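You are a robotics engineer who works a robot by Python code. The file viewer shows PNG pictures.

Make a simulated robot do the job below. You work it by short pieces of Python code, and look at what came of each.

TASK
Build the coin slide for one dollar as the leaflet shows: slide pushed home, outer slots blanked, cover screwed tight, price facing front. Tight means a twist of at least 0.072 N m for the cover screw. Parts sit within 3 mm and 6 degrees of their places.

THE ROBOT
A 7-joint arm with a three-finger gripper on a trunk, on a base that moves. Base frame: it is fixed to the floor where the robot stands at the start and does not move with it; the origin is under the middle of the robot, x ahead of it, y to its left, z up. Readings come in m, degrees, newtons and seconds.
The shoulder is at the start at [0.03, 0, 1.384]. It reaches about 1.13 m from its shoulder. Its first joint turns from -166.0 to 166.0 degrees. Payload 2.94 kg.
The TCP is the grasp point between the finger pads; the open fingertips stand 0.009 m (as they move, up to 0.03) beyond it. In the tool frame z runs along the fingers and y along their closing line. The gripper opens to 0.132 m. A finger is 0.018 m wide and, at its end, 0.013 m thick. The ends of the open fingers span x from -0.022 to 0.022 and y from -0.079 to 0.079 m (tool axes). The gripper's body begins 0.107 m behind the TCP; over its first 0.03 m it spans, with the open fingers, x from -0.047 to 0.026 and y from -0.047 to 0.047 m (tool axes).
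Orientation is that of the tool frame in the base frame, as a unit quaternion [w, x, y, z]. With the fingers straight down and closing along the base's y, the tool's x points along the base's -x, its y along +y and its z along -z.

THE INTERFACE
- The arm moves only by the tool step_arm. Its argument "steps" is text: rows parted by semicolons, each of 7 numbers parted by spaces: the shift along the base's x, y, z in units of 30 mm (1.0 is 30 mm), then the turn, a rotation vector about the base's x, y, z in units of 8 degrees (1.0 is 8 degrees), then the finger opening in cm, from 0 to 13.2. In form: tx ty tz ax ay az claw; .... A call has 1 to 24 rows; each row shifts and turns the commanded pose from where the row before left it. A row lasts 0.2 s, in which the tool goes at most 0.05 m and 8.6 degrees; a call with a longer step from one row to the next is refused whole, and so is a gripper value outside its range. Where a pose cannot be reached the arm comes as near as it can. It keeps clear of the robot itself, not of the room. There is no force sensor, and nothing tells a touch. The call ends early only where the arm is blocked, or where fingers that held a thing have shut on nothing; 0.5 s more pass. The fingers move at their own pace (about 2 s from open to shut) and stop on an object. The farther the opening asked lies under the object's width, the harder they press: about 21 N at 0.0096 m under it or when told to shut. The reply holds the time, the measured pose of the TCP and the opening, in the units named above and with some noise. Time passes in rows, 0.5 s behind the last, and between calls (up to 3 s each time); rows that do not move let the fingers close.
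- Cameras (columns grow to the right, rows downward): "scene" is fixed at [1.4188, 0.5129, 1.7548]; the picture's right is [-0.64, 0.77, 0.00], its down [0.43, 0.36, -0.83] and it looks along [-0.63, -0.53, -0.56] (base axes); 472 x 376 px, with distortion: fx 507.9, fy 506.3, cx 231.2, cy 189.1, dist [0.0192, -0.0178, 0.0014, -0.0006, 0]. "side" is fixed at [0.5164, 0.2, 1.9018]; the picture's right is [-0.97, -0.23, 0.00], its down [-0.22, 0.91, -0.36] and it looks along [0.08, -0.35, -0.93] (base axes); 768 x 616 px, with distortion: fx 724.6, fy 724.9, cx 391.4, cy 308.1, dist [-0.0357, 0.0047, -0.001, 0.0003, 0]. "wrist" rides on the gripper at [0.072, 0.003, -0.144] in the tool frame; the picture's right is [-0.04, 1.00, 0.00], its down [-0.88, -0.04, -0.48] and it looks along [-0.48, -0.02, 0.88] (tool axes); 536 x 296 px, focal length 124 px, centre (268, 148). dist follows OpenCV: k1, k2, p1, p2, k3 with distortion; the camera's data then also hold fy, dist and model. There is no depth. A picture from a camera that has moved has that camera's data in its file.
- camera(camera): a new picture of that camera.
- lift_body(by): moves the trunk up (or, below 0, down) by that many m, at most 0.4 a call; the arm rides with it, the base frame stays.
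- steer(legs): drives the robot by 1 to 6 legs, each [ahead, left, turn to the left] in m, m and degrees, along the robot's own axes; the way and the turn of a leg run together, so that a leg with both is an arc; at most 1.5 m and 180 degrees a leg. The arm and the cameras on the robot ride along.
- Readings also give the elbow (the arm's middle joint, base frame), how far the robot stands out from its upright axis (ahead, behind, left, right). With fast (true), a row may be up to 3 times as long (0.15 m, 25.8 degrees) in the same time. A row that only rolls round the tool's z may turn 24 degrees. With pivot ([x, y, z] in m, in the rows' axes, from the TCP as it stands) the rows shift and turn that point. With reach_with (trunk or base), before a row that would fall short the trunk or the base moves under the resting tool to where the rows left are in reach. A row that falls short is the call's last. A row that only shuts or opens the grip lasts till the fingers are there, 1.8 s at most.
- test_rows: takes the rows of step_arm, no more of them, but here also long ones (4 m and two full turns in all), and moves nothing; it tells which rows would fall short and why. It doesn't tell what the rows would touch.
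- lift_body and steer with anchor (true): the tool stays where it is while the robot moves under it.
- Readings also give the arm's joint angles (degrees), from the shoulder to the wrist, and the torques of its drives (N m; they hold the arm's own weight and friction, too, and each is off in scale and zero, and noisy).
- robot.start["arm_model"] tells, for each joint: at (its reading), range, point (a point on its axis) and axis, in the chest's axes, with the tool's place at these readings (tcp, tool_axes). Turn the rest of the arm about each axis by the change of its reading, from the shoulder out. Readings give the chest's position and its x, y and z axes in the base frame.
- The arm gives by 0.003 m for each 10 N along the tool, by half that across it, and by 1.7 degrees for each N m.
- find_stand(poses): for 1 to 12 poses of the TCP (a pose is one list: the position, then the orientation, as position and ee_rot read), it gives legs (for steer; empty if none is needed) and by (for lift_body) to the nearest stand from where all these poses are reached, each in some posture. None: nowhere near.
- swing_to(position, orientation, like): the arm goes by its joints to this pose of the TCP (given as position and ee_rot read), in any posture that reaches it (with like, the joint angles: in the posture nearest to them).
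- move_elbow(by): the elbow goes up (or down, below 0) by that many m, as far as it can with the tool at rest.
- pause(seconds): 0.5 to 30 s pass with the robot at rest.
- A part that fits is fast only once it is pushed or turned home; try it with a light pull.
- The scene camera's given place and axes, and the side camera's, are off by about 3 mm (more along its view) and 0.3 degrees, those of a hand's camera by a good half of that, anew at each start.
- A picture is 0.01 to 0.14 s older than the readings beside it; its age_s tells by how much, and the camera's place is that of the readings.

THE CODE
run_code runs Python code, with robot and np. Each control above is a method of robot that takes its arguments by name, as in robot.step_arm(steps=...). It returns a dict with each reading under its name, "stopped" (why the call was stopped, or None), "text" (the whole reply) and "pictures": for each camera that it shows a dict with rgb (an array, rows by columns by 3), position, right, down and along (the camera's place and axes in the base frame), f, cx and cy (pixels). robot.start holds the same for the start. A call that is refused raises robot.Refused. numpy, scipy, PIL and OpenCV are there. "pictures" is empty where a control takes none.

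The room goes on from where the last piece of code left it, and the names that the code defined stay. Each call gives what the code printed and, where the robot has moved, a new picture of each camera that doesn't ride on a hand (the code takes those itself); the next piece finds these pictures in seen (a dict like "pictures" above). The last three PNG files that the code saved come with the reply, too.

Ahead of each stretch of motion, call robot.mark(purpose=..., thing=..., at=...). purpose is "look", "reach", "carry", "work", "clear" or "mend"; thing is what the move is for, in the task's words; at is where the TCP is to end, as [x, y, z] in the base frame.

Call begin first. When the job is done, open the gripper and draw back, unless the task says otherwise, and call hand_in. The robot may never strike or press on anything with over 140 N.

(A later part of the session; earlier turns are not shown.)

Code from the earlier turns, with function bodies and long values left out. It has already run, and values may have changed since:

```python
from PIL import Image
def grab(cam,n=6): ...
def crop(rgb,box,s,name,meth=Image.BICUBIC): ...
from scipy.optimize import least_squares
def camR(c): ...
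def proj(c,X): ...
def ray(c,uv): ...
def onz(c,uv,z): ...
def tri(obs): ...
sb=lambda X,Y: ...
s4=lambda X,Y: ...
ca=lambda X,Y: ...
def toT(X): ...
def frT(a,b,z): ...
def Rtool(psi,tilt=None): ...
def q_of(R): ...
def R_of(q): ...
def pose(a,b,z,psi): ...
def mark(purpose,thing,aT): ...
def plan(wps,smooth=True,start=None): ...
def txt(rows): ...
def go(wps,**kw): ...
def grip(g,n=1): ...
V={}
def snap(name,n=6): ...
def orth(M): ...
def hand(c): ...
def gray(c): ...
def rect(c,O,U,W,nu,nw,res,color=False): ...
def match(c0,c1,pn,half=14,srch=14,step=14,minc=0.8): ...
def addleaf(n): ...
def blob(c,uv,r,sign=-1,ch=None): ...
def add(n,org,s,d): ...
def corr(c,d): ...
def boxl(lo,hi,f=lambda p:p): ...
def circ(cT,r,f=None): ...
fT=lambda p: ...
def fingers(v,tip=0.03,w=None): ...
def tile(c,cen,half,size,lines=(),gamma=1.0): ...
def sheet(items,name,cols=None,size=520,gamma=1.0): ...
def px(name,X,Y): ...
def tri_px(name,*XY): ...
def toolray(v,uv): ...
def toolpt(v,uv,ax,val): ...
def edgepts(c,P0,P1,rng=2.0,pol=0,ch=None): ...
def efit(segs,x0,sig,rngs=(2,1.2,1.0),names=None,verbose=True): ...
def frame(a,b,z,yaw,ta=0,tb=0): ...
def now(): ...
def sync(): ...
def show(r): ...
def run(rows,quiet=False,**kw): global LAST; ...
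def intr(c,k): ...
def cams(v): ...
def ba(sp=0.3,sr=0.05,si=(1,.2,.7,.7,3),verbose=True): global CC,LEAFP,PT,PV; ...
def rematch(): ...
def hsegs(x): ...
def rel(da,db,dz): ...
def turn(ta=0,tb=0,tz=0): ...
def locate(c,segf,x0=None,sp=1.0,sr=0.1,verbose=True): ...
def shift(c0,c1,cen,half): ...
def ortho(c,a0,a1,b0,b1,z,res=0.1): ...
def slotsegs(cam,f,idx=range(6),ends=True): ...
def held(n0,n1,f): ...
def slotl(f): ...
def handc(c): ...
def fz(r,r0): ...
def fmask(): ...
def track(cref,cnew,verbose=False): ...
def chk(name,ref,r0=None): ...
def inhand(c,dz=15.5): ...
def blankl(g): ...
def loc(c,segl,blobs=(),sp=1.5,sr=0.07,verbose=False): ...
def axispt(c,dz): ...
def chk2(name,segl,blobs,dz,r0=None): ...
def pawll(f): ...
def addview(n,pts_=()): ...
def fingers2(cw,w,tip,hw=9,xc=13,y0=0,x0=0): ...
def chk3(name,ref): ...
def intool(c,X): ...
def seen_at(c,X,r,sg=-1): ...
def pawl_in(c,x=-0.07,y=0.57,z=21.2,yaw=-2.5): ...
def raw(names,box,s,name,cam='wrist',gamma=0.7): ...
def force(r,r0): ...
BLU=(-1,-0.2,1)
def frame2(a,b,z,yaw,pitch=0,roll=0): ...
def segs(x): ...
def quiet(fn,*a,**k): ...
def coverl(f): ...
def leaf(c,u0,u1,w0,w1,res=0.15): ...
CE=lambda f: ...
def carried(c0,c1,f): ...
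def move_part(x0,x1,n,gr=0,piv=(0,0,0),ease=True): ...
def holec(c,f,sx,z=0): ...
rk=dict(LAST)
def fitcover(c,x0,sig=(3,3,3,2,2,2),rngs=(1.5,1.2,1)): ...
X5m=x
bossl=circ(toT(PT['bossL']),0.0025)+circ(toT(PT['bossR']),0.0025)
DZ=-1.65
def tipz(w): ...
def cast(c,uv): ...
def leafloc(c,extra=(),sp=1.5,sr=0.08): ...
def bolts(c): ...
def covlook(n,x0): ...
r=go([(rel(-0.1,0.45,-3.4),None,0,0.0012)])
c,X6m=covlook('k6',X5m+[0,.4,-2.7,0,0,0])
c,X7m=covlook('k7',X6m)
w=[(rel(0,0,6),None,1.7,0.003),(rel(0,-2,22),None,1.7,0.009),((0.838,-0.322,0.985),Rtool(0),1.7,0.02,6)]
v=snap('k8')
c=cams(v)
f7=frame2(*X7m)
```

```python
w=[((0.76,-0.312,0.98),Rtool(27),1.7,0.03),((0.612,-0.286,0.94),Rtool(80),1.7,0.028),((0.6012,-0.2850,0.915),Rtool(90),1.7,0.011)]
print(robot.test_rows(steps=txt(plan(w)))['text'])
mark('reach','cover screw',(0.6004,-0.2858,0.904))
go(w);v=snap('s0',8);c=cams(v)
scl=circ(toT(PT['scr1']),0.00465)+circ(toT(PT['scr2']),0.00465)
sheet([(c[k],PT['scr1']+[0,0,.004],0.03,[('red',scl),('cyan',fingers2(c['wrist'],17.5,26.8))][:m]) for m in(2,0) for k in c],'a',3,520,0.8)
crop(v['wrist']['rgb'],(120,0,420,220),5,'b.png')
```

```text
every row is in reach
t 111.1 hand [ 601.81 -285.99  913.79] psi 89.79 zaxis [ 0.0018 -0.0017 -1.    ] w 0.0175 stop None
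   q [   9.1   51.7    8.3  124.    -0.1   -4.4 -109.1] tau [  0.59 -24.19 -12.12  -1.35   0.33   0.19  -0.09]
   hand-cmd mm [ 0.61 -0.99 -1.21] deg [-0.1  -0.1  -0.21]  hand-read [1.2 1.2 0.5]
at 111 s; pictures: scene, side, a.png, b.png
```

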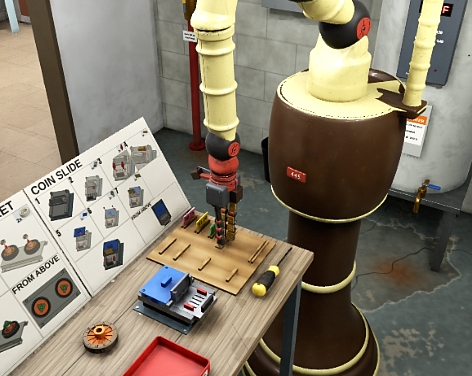

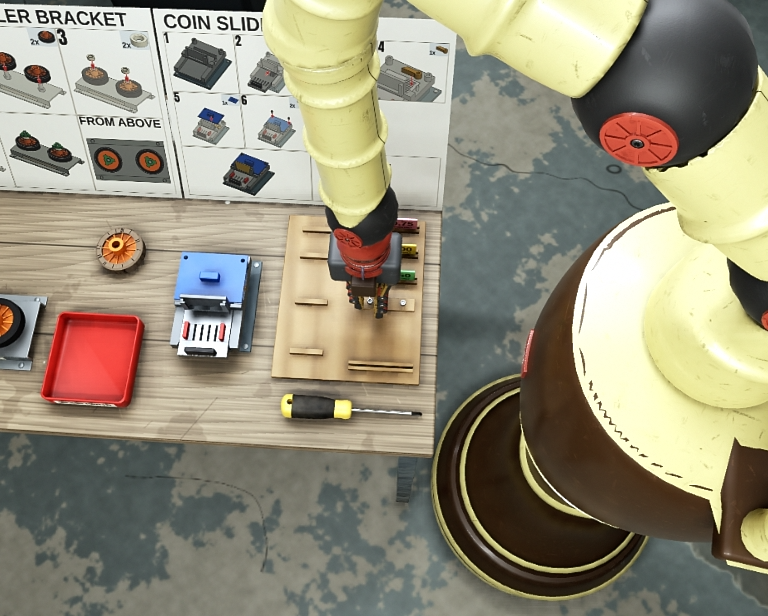

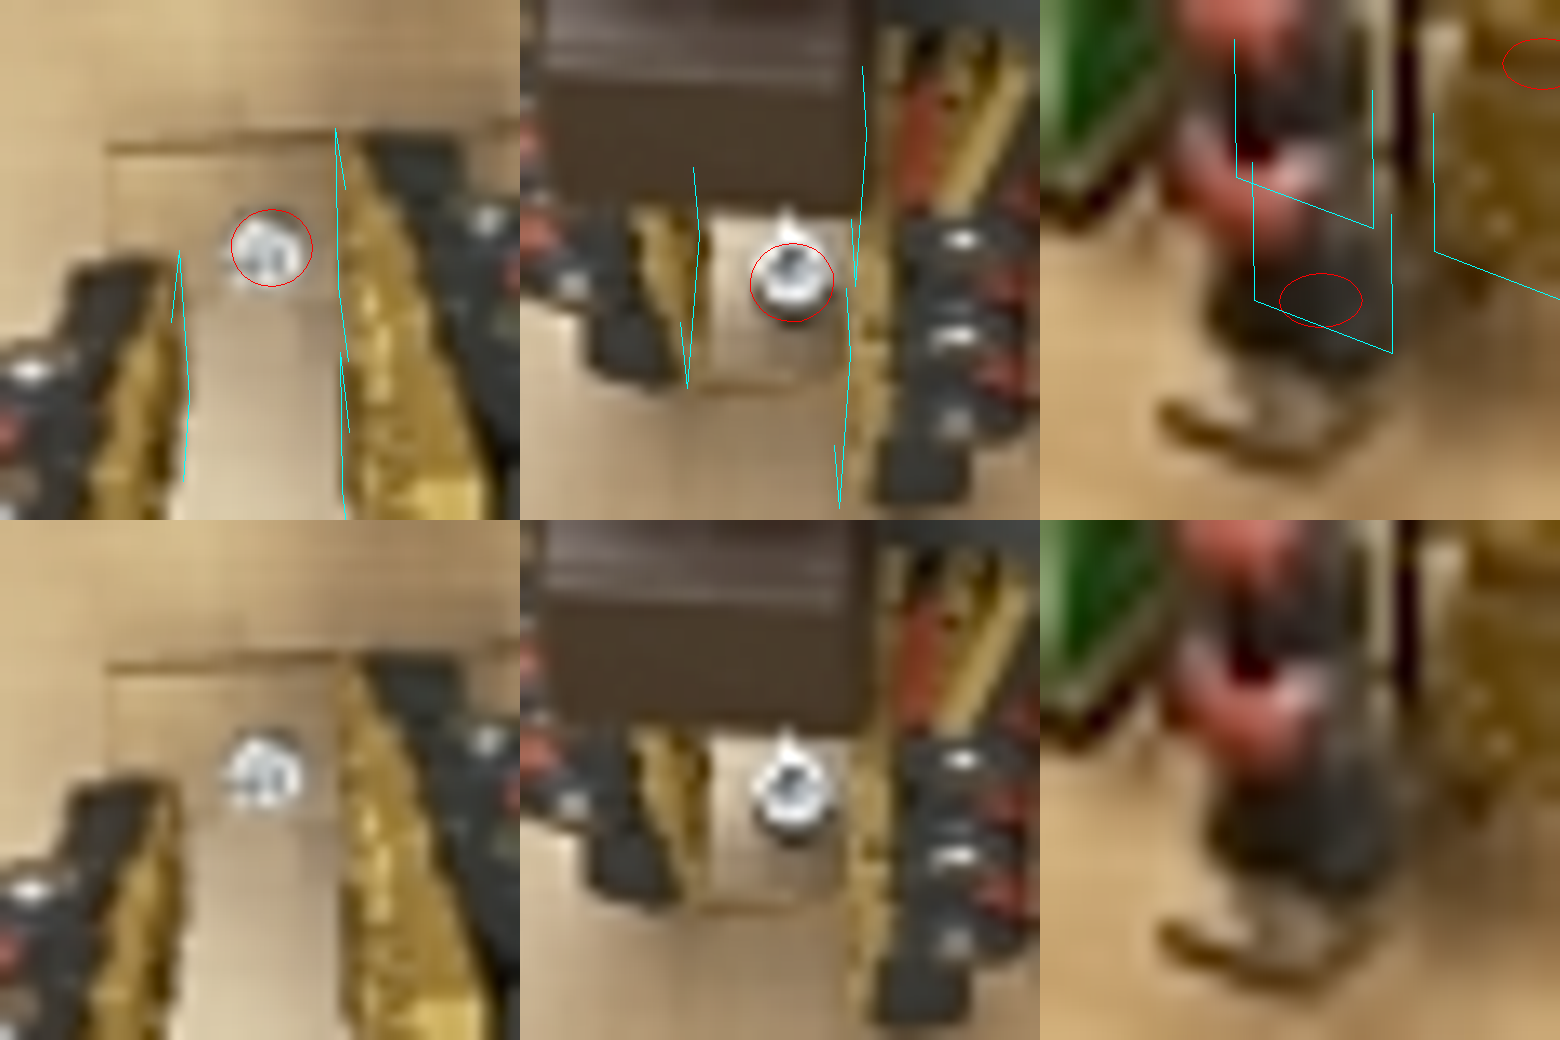

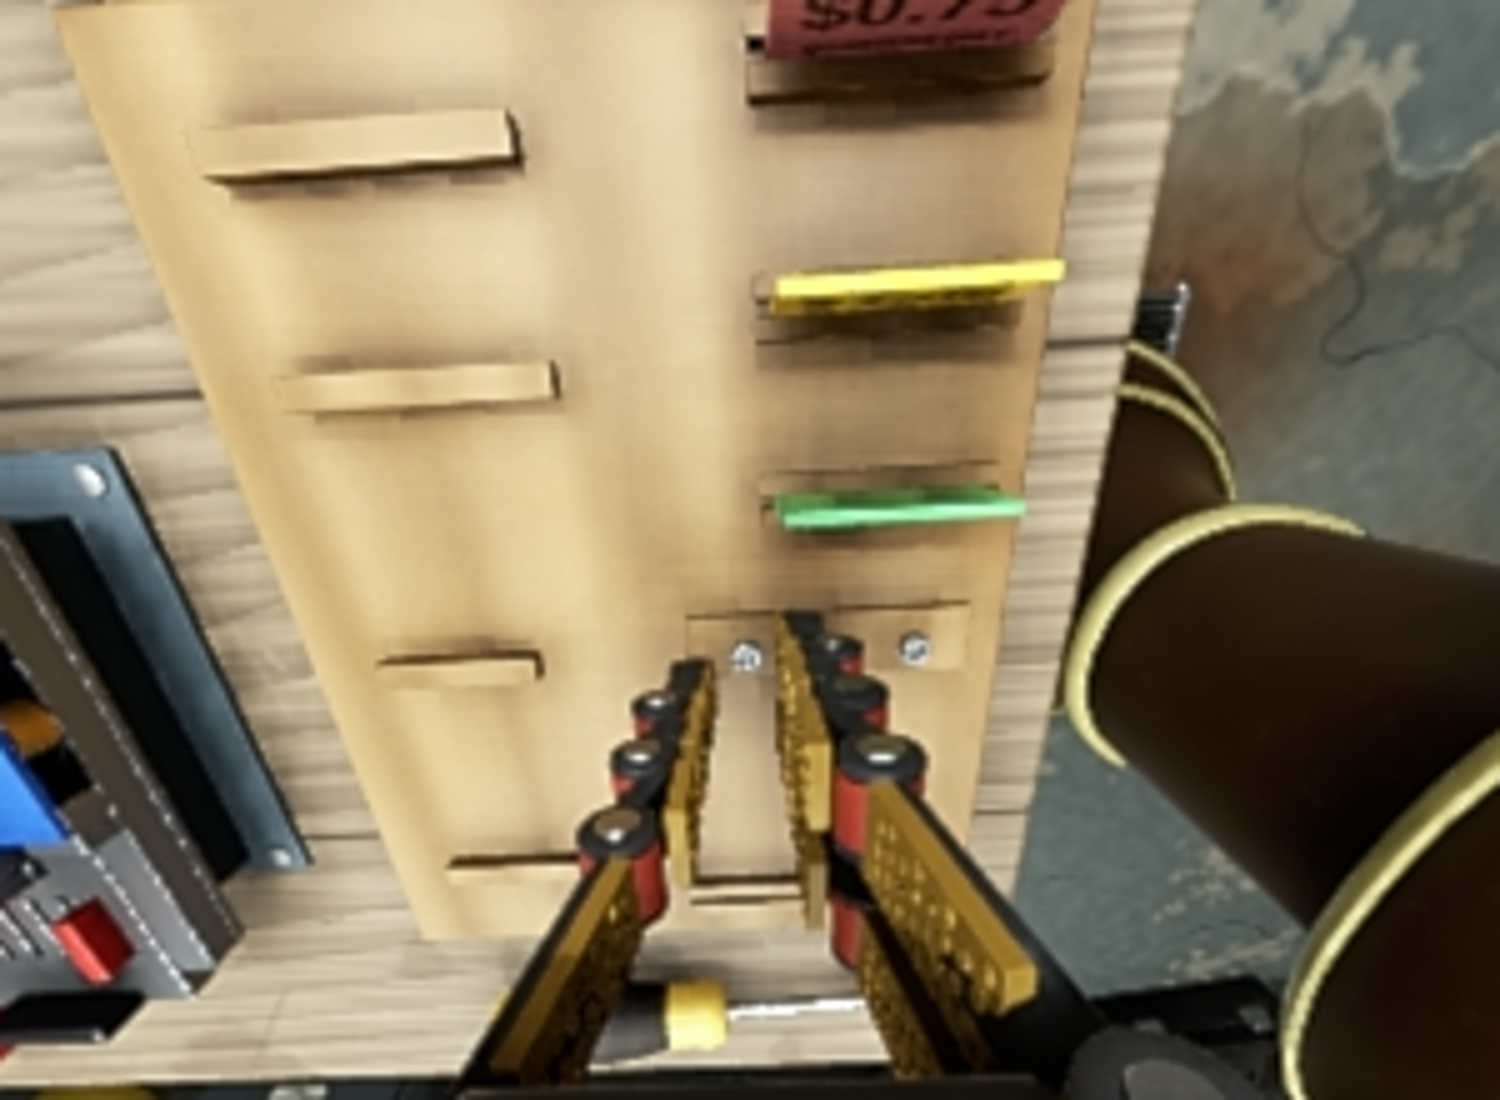

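```python
def ptloc(c,pairs,sp=1.5,sr=0.07):
    X=np.array([p[0] for p in pairs]);Q=np.array([p[1] for p in pairs])
    def res(x):
        r=((proj(corr(c,x),X)-Q)/0.25).ravel();return np.r_[np.sign(r)*np.sqrt(6*np.log1p(r*r/6)),x/([sp]*3+[sr]*3)]
    cc=corr(c,least_squares(res,np.zeros(6)).x);print('  ptloc res',(proj(cc,X)-Q).round(1).tolist());return cc
def topc(c,X,r=0.007): return blob(c,proj(c,X)[0],r*c['f']/((X-c['position'])@camR(c)[2]),1,2)
views={'side':CC['side'],'k1':leafloc(cams(V['k1'])['wrist']),'k0':leafloc(cams(V['k0'])['wrist']),'b0':CC['b0'],'b2':leafloc(cams(V['b2'])['wrist']),'c0':leafloc(cams(V['c0'])['wrist']),'c1':leafloc(cams(V['c1'])['wrist']),'v1':CC['v1'],'p0':CC['p0'],'v4':CC['v4'],'v2':CC['v2']}
ST={}
for k in('scr1','scr2'):
    ob=[(c_,topc(c_,PT[k]+[0,0,.002])) for c_ in views.values()];X,e=tri(ob);ob=[o for o,ee in zip(ob,e) if abs(ee).max()<1];X,e=tri(ob);ST[k]=X;print(k,(1000*toT(X)).round(2),[x.tolist() for x in e])
# price plate and holder by edges
YEL=(0.5,1,-1.2)
def ysegs(x,vs):
    f=frame2(*x[:4]);w,t=x[4]/2,x[5]/2;S=[]
    for c_ in vs: S+=[(c_,f(-w+2,-t,0),f(w-2,-t,0)),(c_,f(-w+2,t,0),f(w-2,t,0)),(c_,f(w,-.5,0),f(w,.5,0)),(c_,f(-w,-.5,0),f(-w,.5,0))]
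    return S
YP=efit(lambda x:ysegs(x,[views[n] for n in('side','k1','k0','b0','b2','v1','c1')]),[562,-378,905,0,56,3],[2]*6,rngs=(1,.8,.8),names='a b z yaw w t'.split());fy=frame2(*YP[:4])
cw=cams(V['s0'])['wrist'];u=lambda x,y:np.array([120+x/5,y/5])
cs0=ptloc(cw,[(ST[k],topc(cw,ST[k],0.006)) for k in ST]+[(PT['boltBR'],u(89,479)),(PT['boltFR'],u(281,857)),(PT['baseBR'],u(112,447)),(PT['boardFL'],u(422,938)),(fy(YP[4]/2,0,0),u(774,288)),(fy(-YP[4]/2,0,0),u(1064,269))])
print(axispt(cs0,0),'screw top in tool',intool(cs0,onz(cs0,topc(cs0,ST['scr1'],.006),ST['scr1'][2])))
def hsg(x):
    f=frame2(x[0],x[1],x[2],0);w,t=x[3],x[4];S=[]
    for n in('side','k1','k0','b0','b2'): S+=[(views[n],f(-w+3,t,0),f(w-3,t,0)),(views[n],f(-w+3,t,-x[5]),f(w-3,t,-x[5]))]
    for c_ in(cs0,CC['v4'],CC['v2']): S+=[(c_,f(20,-t,0),f(w-3,-t,0)),(c_,f(20,-t,-x[5]),f(w-3,-t,-x[5]))]
    return S
sheet([(c_,ST['scr1'],0.022,[('red',circ(toT(ST['scr1']),0.0045)),('lime',boxl((-42,-10,-5),(42,10,0),frame2(575.4,-292.6,875,0)))]) for c_ in(cs0,CC['side'],CC['scene'],views['b2'],views['k1'],CC['v4'])],'a',3,520,0.9)
```

```text
scr1 [ 601.01 -293.34  880.91] [[-0.1, -0.2], [0.3, 0.4], [0.1, -0.4], [-0.1, -0.5], [0.5, 0.1], [-0.1, 0.4]]
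scr2 [ 550.23 -292.52  882.63] [[-0.1, -0.5], [0.2, 0.1], [-0.1, -0.1], [-0.1, -0.1], [-0.0, 0.3], [0.7, -0.2], [-0.1, 0.0]]
a=562.29(0.07)  b=-378.56(0.10)  z=905.24(0.10)  yaw=-0.03(0.06)  w=56.43(0.14)  t=3.46(0.03)
  res [(17, 0.33), (7, 0.21), (2, 0.33), (2, -0.15), (46, 0.03), (45, -0.05), (2, -0.15), None, (43, -0.12), (43, -0.07), (2, 0.02), (2, -0.58), (21, 0.09), (21, 0.45), (2, 0.42), (2, 0.12), (25, 0.09), (25, 0.44), (2, -0.16), (2, 0.24), (12, 0.13), (11, 0.52), (2, 0.01), (2, 0.12), (16, -0.48), (18, -0.12), None, (2, 0.09)]
  ptloc res [[-1.0, -0.6], [-0.2, -0.2], [0.1, 0.0], [-0.2, -0.2], [-0.4, 0.3], [0.5, 0.3], [0.4, -0.1], [0.2, 0.3]]
[ 600.35 -286.38  914.31] screw top in tool [ 5.94  0.8  33.42]
at 111 s; pictures: a.png
```

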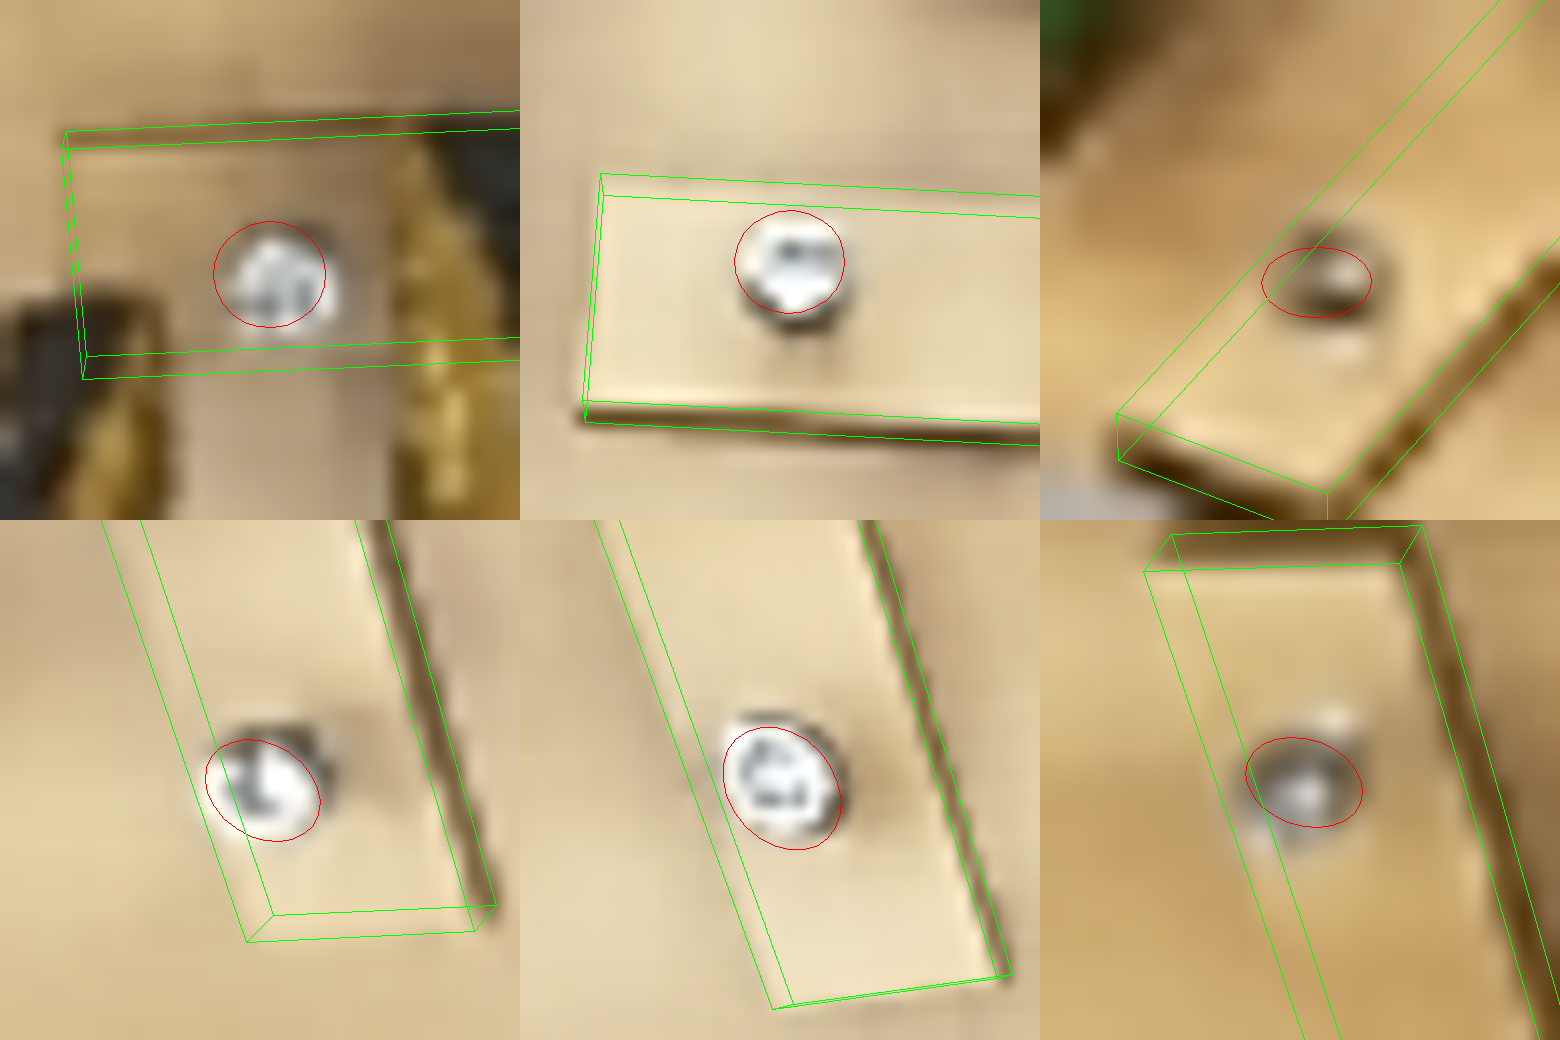

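```python
ST['scr1']=frT(0.6003,-0.2925,0.8825)
go([(rel(-0.1,0.1,-9.5),None,1.7,0.003)])
cs1=chk3('s1',cs0);print('screw top in tool',intool(cs1,ST['scr1']),intool(cs1,onz(cs1,topc(cs1,ST['scr1'],.006),ST['scr1'][2])))
c=cams(V['s1']);c['wrist']=cs1
sheet([(c[k],ST['scr1'],0.025,[('red',circ(toT(ST['scr1']),0.0046)),('cyan',fingers2(cs1,17.5,26.8))][:m]) for m in(2,0) for k in c],'a',3,520,0.8)
```

```text
t 112.4 hand [ 599.83 -285.89  904.41] psi 89.69 zaxis [ 0.0013 -0.0014 -1.    ] w 0.0175 stop None
   q [   9.1   52.9    8.7  123.2    0.1   -5.1 -109.2] tau [ -0.08 -23.99 -12.22   0.16   0.3    0.11  -0.12]
   hand-cmd mm [-1.27 -0.99 -1.09] deg [-0.08 -0.08 -0.31]  hand-read [-0.6  0.1  1.5]
track 139 med 0.2
   TRUE hand [ 600.37 -286.5   904.75] true-cmd [-0.73 -1.6  -0.75]
screw top in tool [ 5.94  0.07 22.27] [ 6.09  0.43 22.27]
at 112 s; pictures: scene, side, a.png
```

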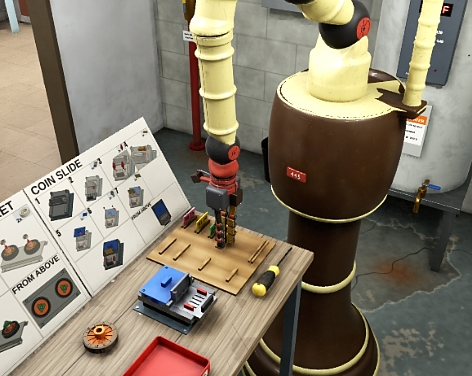

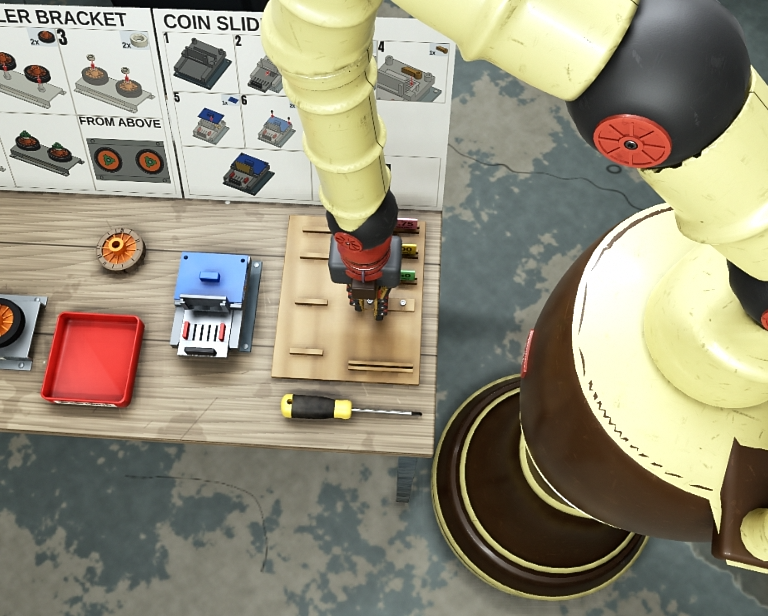

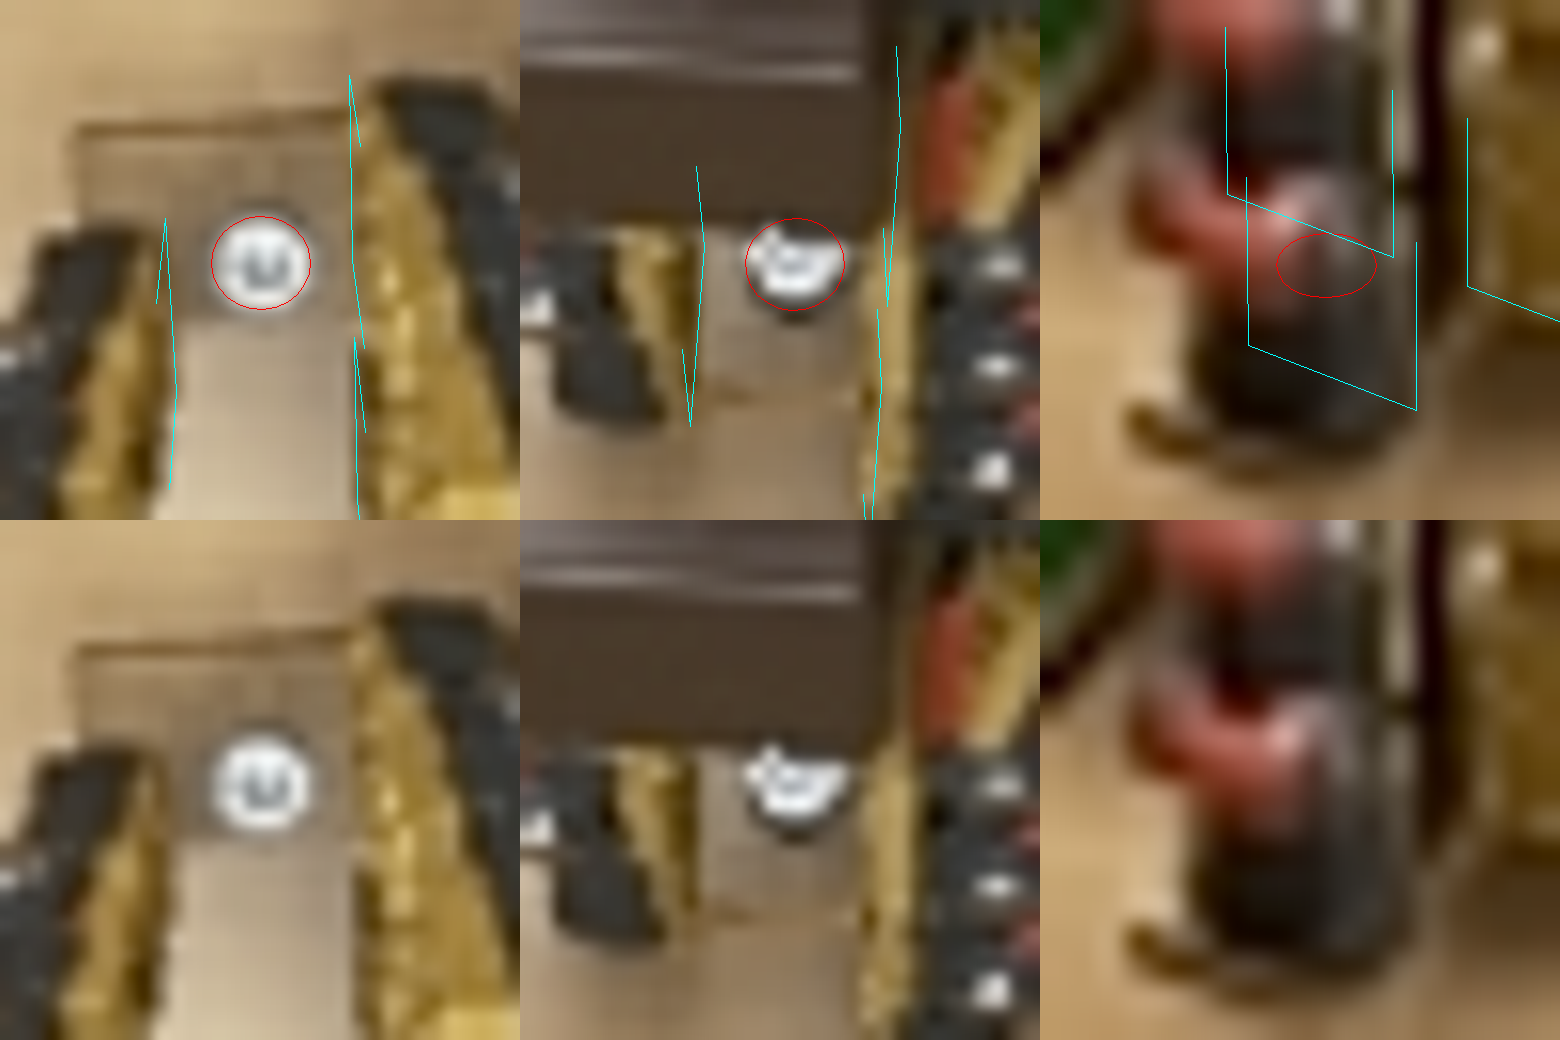

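```python
run([np.r_[frT(-0.1,0.5,0)/1000,0,0,0,0],np.r_[np.zeros(6),0]])
cs2=chk3('s2',cs1);print('screw top in tool',intool(cs2,ST['scr1']),intool(cs2,onz(cs2,topc(cs2,ST['scr1'],.006),ST['scr1'][2])))
raw(['s1','s2'],(252,114,286,150),18,'a');raw(['s1','s2'],(352,288,388,324),18,'b','side')
```

```text
t 113.6 hand [ 598.51 -286.33  904.32] psi 89.61 zaxis [ 0.0005 -0.0011 -1.    ] w 0.0093 stop None
   q [   9.1   52.9    8.7  123.1    0.4   -5.1 -109.4] tau [  0.65 -24.77 -12.1   -0.33   0.26   0.15   0.01]
   hand-cmd mm [-2.49 -1.93 -1.18] deg [-0.06 -0.03 -0.39]  hand-read [-1.5 -0.9  1.9]
track 149 med 0.07
   TRUE hand [ 600.07 -286.    904.06] true-cmd [-0.93 -1.6  -1.44]
screw top in tool [ 6.42 -0.26 21.58] [ 6.27  0.12 21.58]
at 114 s; pictures: scene, side, a.png, b.png
```

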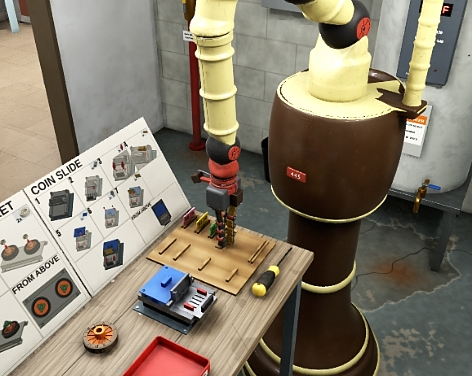

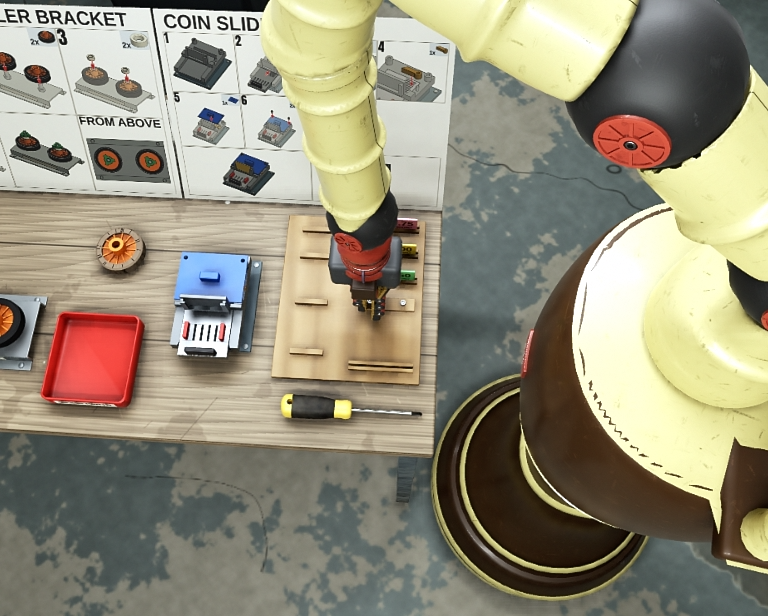

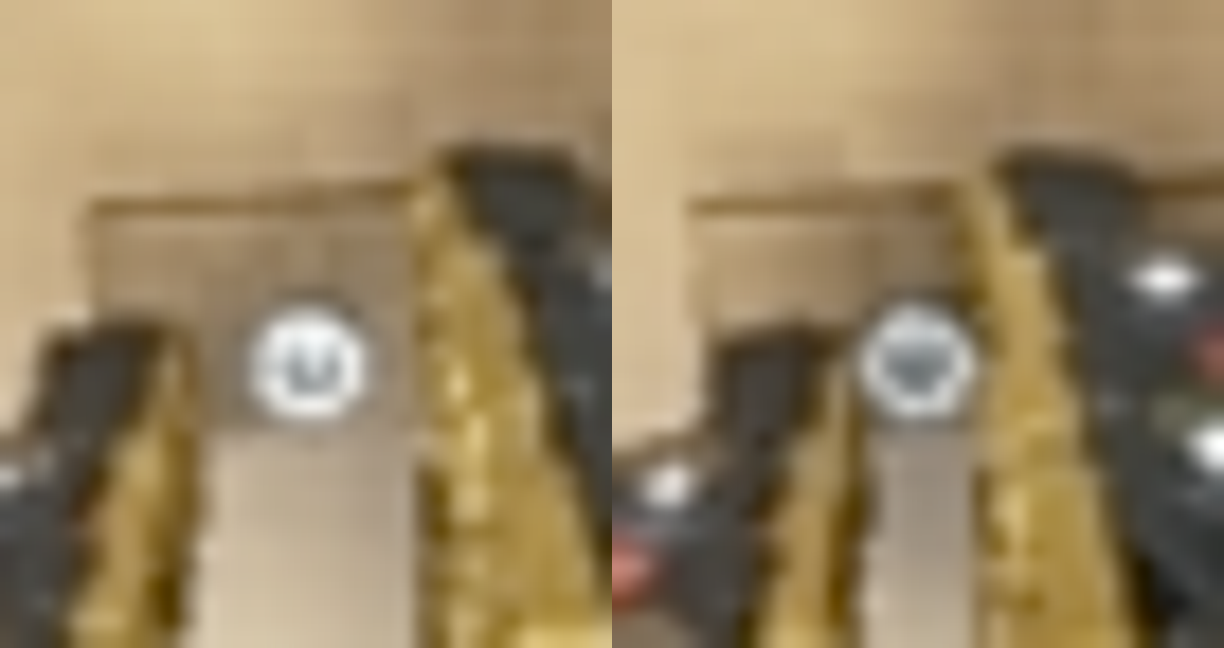

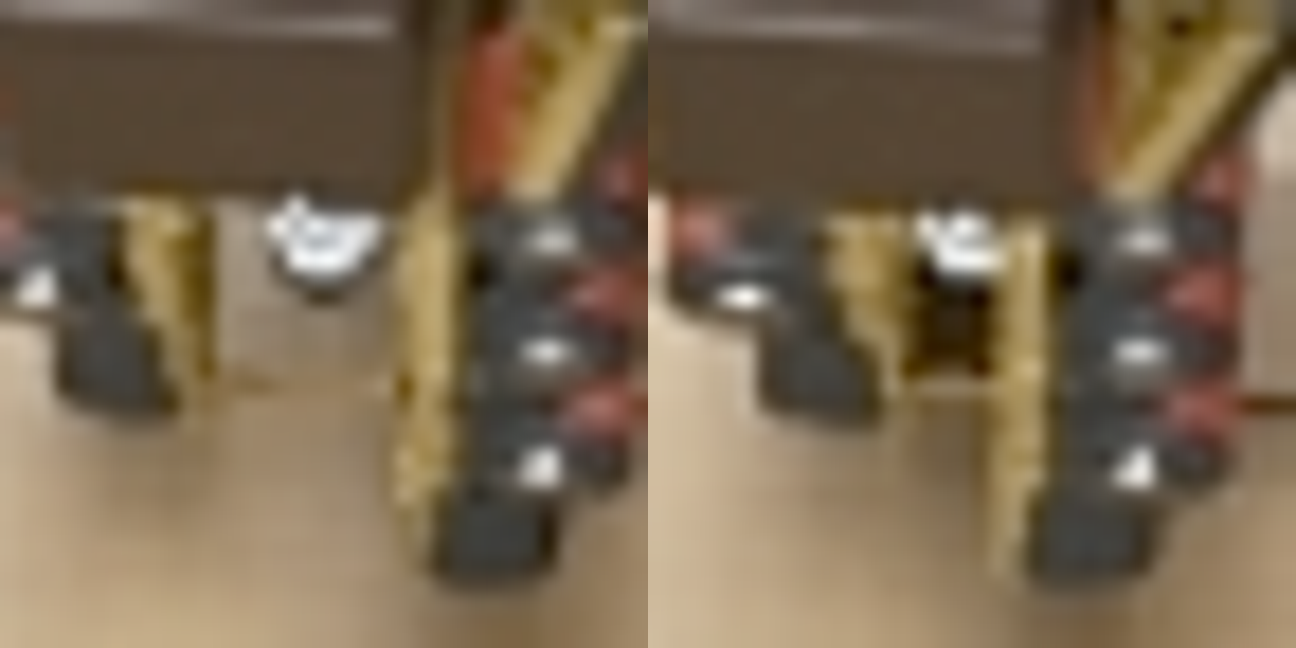

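```python
SI=np.array([6.35,0.05,21.6])
mark('carry','cover screw',(0.7859,-0.3278,0.950))
go([(rel(0,0,12),None,0,0.005),(rel(12,-2,45),Rtool(98),0,0.016),((0.70,-0.308,0.975),Rtool(122),0,0.028),((0.778,-0.3255,0.974),Rtool(146),0,0.025),((0.7868,-0.3265,0.9635),Rtool(150),0,0.008)])
snap('s3',6)
FCV=frame2(834.3,-331.25,922.5,-0.15)
def visible(c,X):
    u=proj(c,X)[0];return 3<u[0]<533 and 3<u[1]<200 and fmask()[int(u[1]),int(u[0])]>0
def covloc(c,holes=(),f=None,verbose=False):
    f=f or FCV;S=[];w,b0,b1=50.1,-9.0,67.2
    cl=np.linalg.lstsq(np.stack([f(1,0,0)-f(0,0,0),f(0,1,0)-f(0,0,0),f(0,0,1)-f(0,0,0)],1),c['position']-f(0,0,0),rcond=None)[0]
    for (x0,y0),(x1,y1),face in[((-47,b0),(47,b0),cl[1]<b0),((w,b0+3),(w,b1-3),cl[0]>w),((-w,b0+3),(-w,b1-3),cl[0]<-w)]:
        n=8
        for i in range(n):
            z=-2.6 if face else 0
            P0=f(x0+(x1-x0)*i/n,y0+(y1-y0)*i/n,z);P1=f(x0+(x1-x0)*(i+1)/n,y0+(y1-y0)*(i+1)/n,z)
            if visible(c,P0) and visible(c,P1): S.append((P0,P1,0,BLU))
    c=loc(c,S,[],verbose=False)
    return loc(c,S,[(f(sx,0,0),0.005,-1) for sx in holes],verbose=verbose) if holes else c
ck8=covloc(cams(V['k8'])['wrist'],[-43],verbose=True);print(axispt(ck8,0),axispt(V['k8']['cw'],0))
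c=cams(V['s0']);print('cover holes by side cam',holec(c['side'],FCV,43),holec(c['side'],FCV,-43))
c=cams(V['s3']);cs3=covloc(c['wrist'],[43],verbose=True);c['wrist']=cs3
def tpt(c,q): p,R=handc(c);return p+R@np.array(q)/1000
print('tip',1000*toT(tpt(cs3,SI+[0,0,13])),'hole seen',holec(cs3,FCV,-43),'hole',1000*toT(FCV(-43,0,0)))
scw=lambda c:circ(toT(tpt(c,SI)),0.00465)+circ(toT(tpt(c,SI+[0,0,13])),0.0024)
sheet([(c[k],FCV(-43,0,6),0.028,[('red',scw(cs3)),('lime',coverl(FCV))][:m]) for m in(2,0) for k in c],'a',3,520,0.8)
crop(cs3['rgb'],(120,0,420,220),5,'b.png')
```

```text
t 117.4 hand [ 786.77 -324.75  962.16] psi 149.74 zaxis [-0.0009 -0.0051 -1.    ] w 0.0093 stop None
   q [   6.7   56.5   -0.9  102.1   -0.8   22.  -166. ] tau [  0.66 -30.82 -17.47  -6.24   0.19   0.09  -0.08]
   hand-cmd mm [-0.03  1.75 -1.34] deg [-0.29  0.05 -0.26]  hand-read [-0.2  2.3 -0. ]
  loc [ 0.17  0.3  -0.59 -0.    0.   -0.  ] [0.12, 0.12, -0.28, -0.3, 0.13, -0.09, -0.27, -0.0, 0.5, 0.2]
[ 836.5  -323.31  983.45] [ 836.86 -323.    984.23]
cover holes by side cam [-0.2819 -0.17  ] [-0.2011  0.1431]
  loc [-0.1  -0.34  0.47  0.    0.01 -0.01] [-0.0, -0.0, 0.01, -0.03, -0.01, -0.07, -0.14, -0.04, 0.08, 0.03, 0.03, -0.01, -0.02, -0.02]
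tip [ 792.0259 -329.6266  926.7449] hole seen [-4.6714  2.4405] hole [ 791.3001 -331.1374  922.5   ]
at 117 s; pictures: scene, side, a.png, b.png
```

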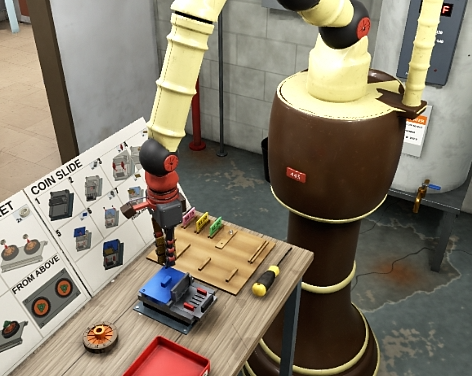

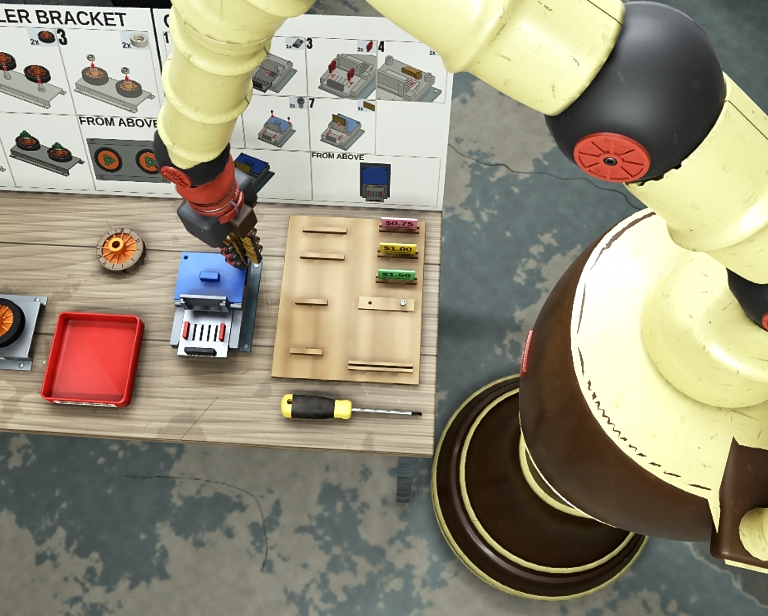

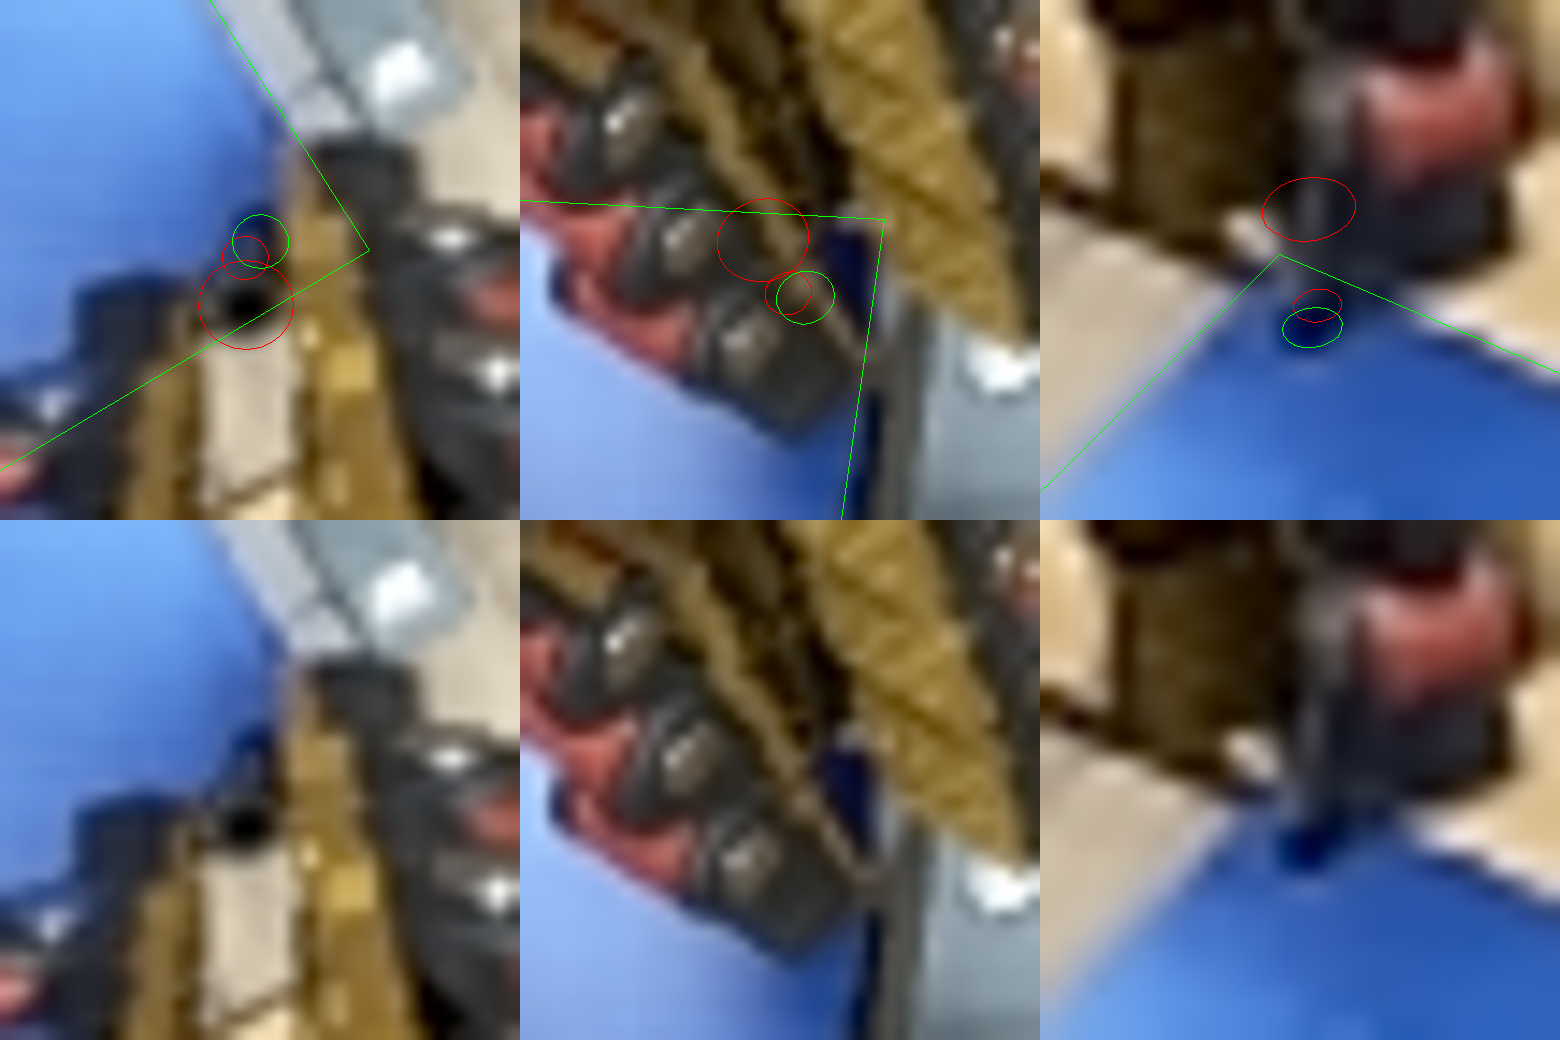

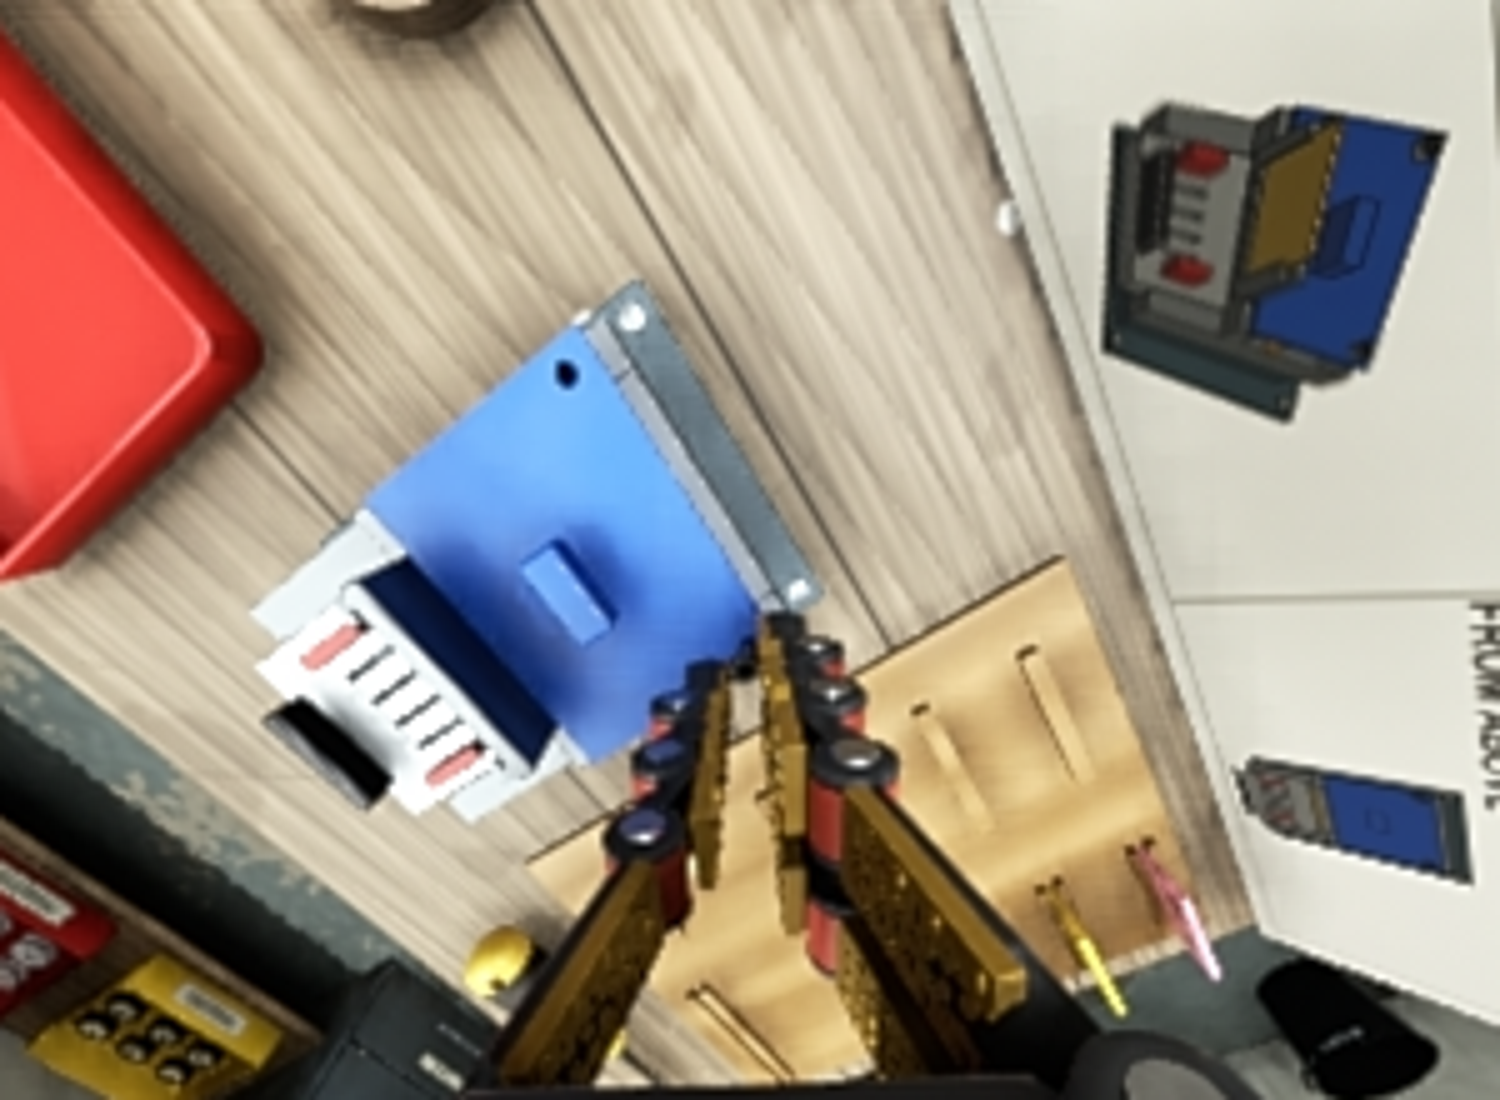

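```python
HR=FCV(-43,0,0);HL=FCV(43,0,0)
print(1000*toT(HR),1000*toT(HL))
C=cams(V['s3'])
sheet([(cs3,HR,0.03,[('red',scw(cs3)),('lime',coverl(FCV))]),(cs3,HR,0.03,[]),(C['side'],HR,0.06,[]),(C['scene'],HR,0.08,[])],'a',cols=2,size=600,gamma=0.7)
```

```text
[ 791.3001 -331.1374  922.5   ] [ 877.2999 -331.3626  922.5   ]
at 117 s; pictures: a.png
```

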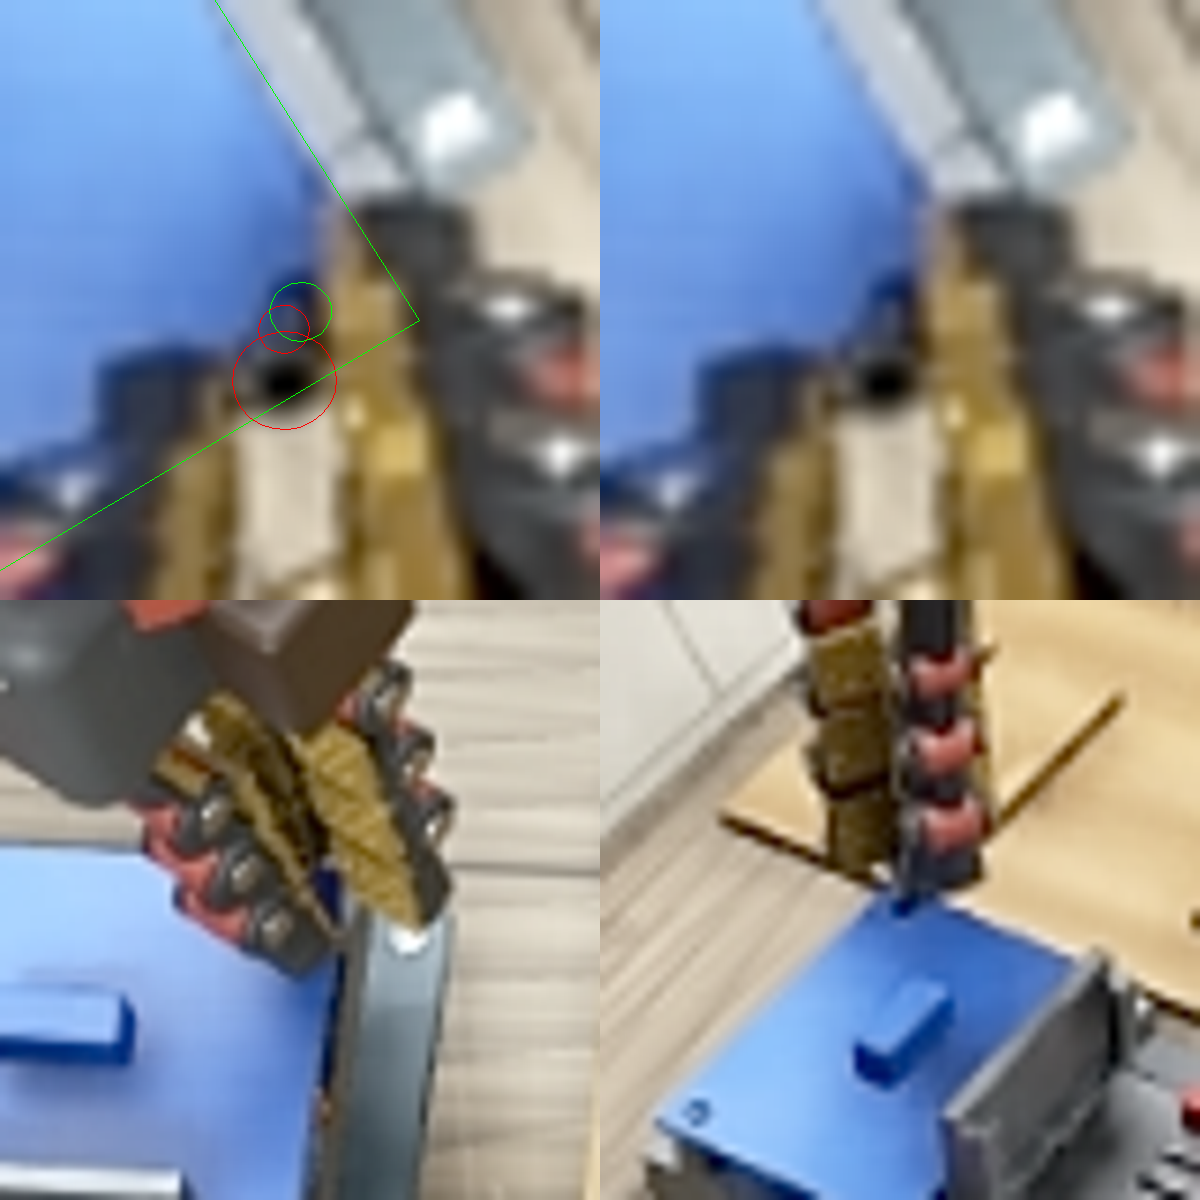

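```python
print(list(V.keys()))
Image.fromarray(V['s3']['side']['rgb']).resize((1536,1232),Image.BICUBIC).save('a.png')
Image.fromarray(V['s3']['wrist']['rgb']).resize((1340,740),Image.BICUBIC).save('b.png')
Image.fromarray(robot.start['pictures']['side']['rgb']).resize((1536,1232),Image.BICUBIC).save('c.png')
```

```text
['start', 'v0', 'v1', 'v2', 'v3', 'v4', 'v5', 'v6', 'v7', 'v8', 'v9', 'v10', 'v11', 'v12', 'b0', 'b1', 'b2', 'b3', 'b4', 'b5', 'b6', 'b7', 'b8', 'b9', 'b10', 'b11', 'b12', 'c0', 'c1', 'c2', 'c3', 'c4', 'c5', 'c6', 'c7', 'p0', 'p1', 'p2', 'p3', 'p4', 'p5', 'p6', 'p7', 'p8', 'k0', 'k1', 'k2', 'k3', 'k4', 'k5', 'k6', 'k7', 'k8', 's0', 's1', 's2', 's3']
at 117 s; pictures: a.png, b.png, c.png
```

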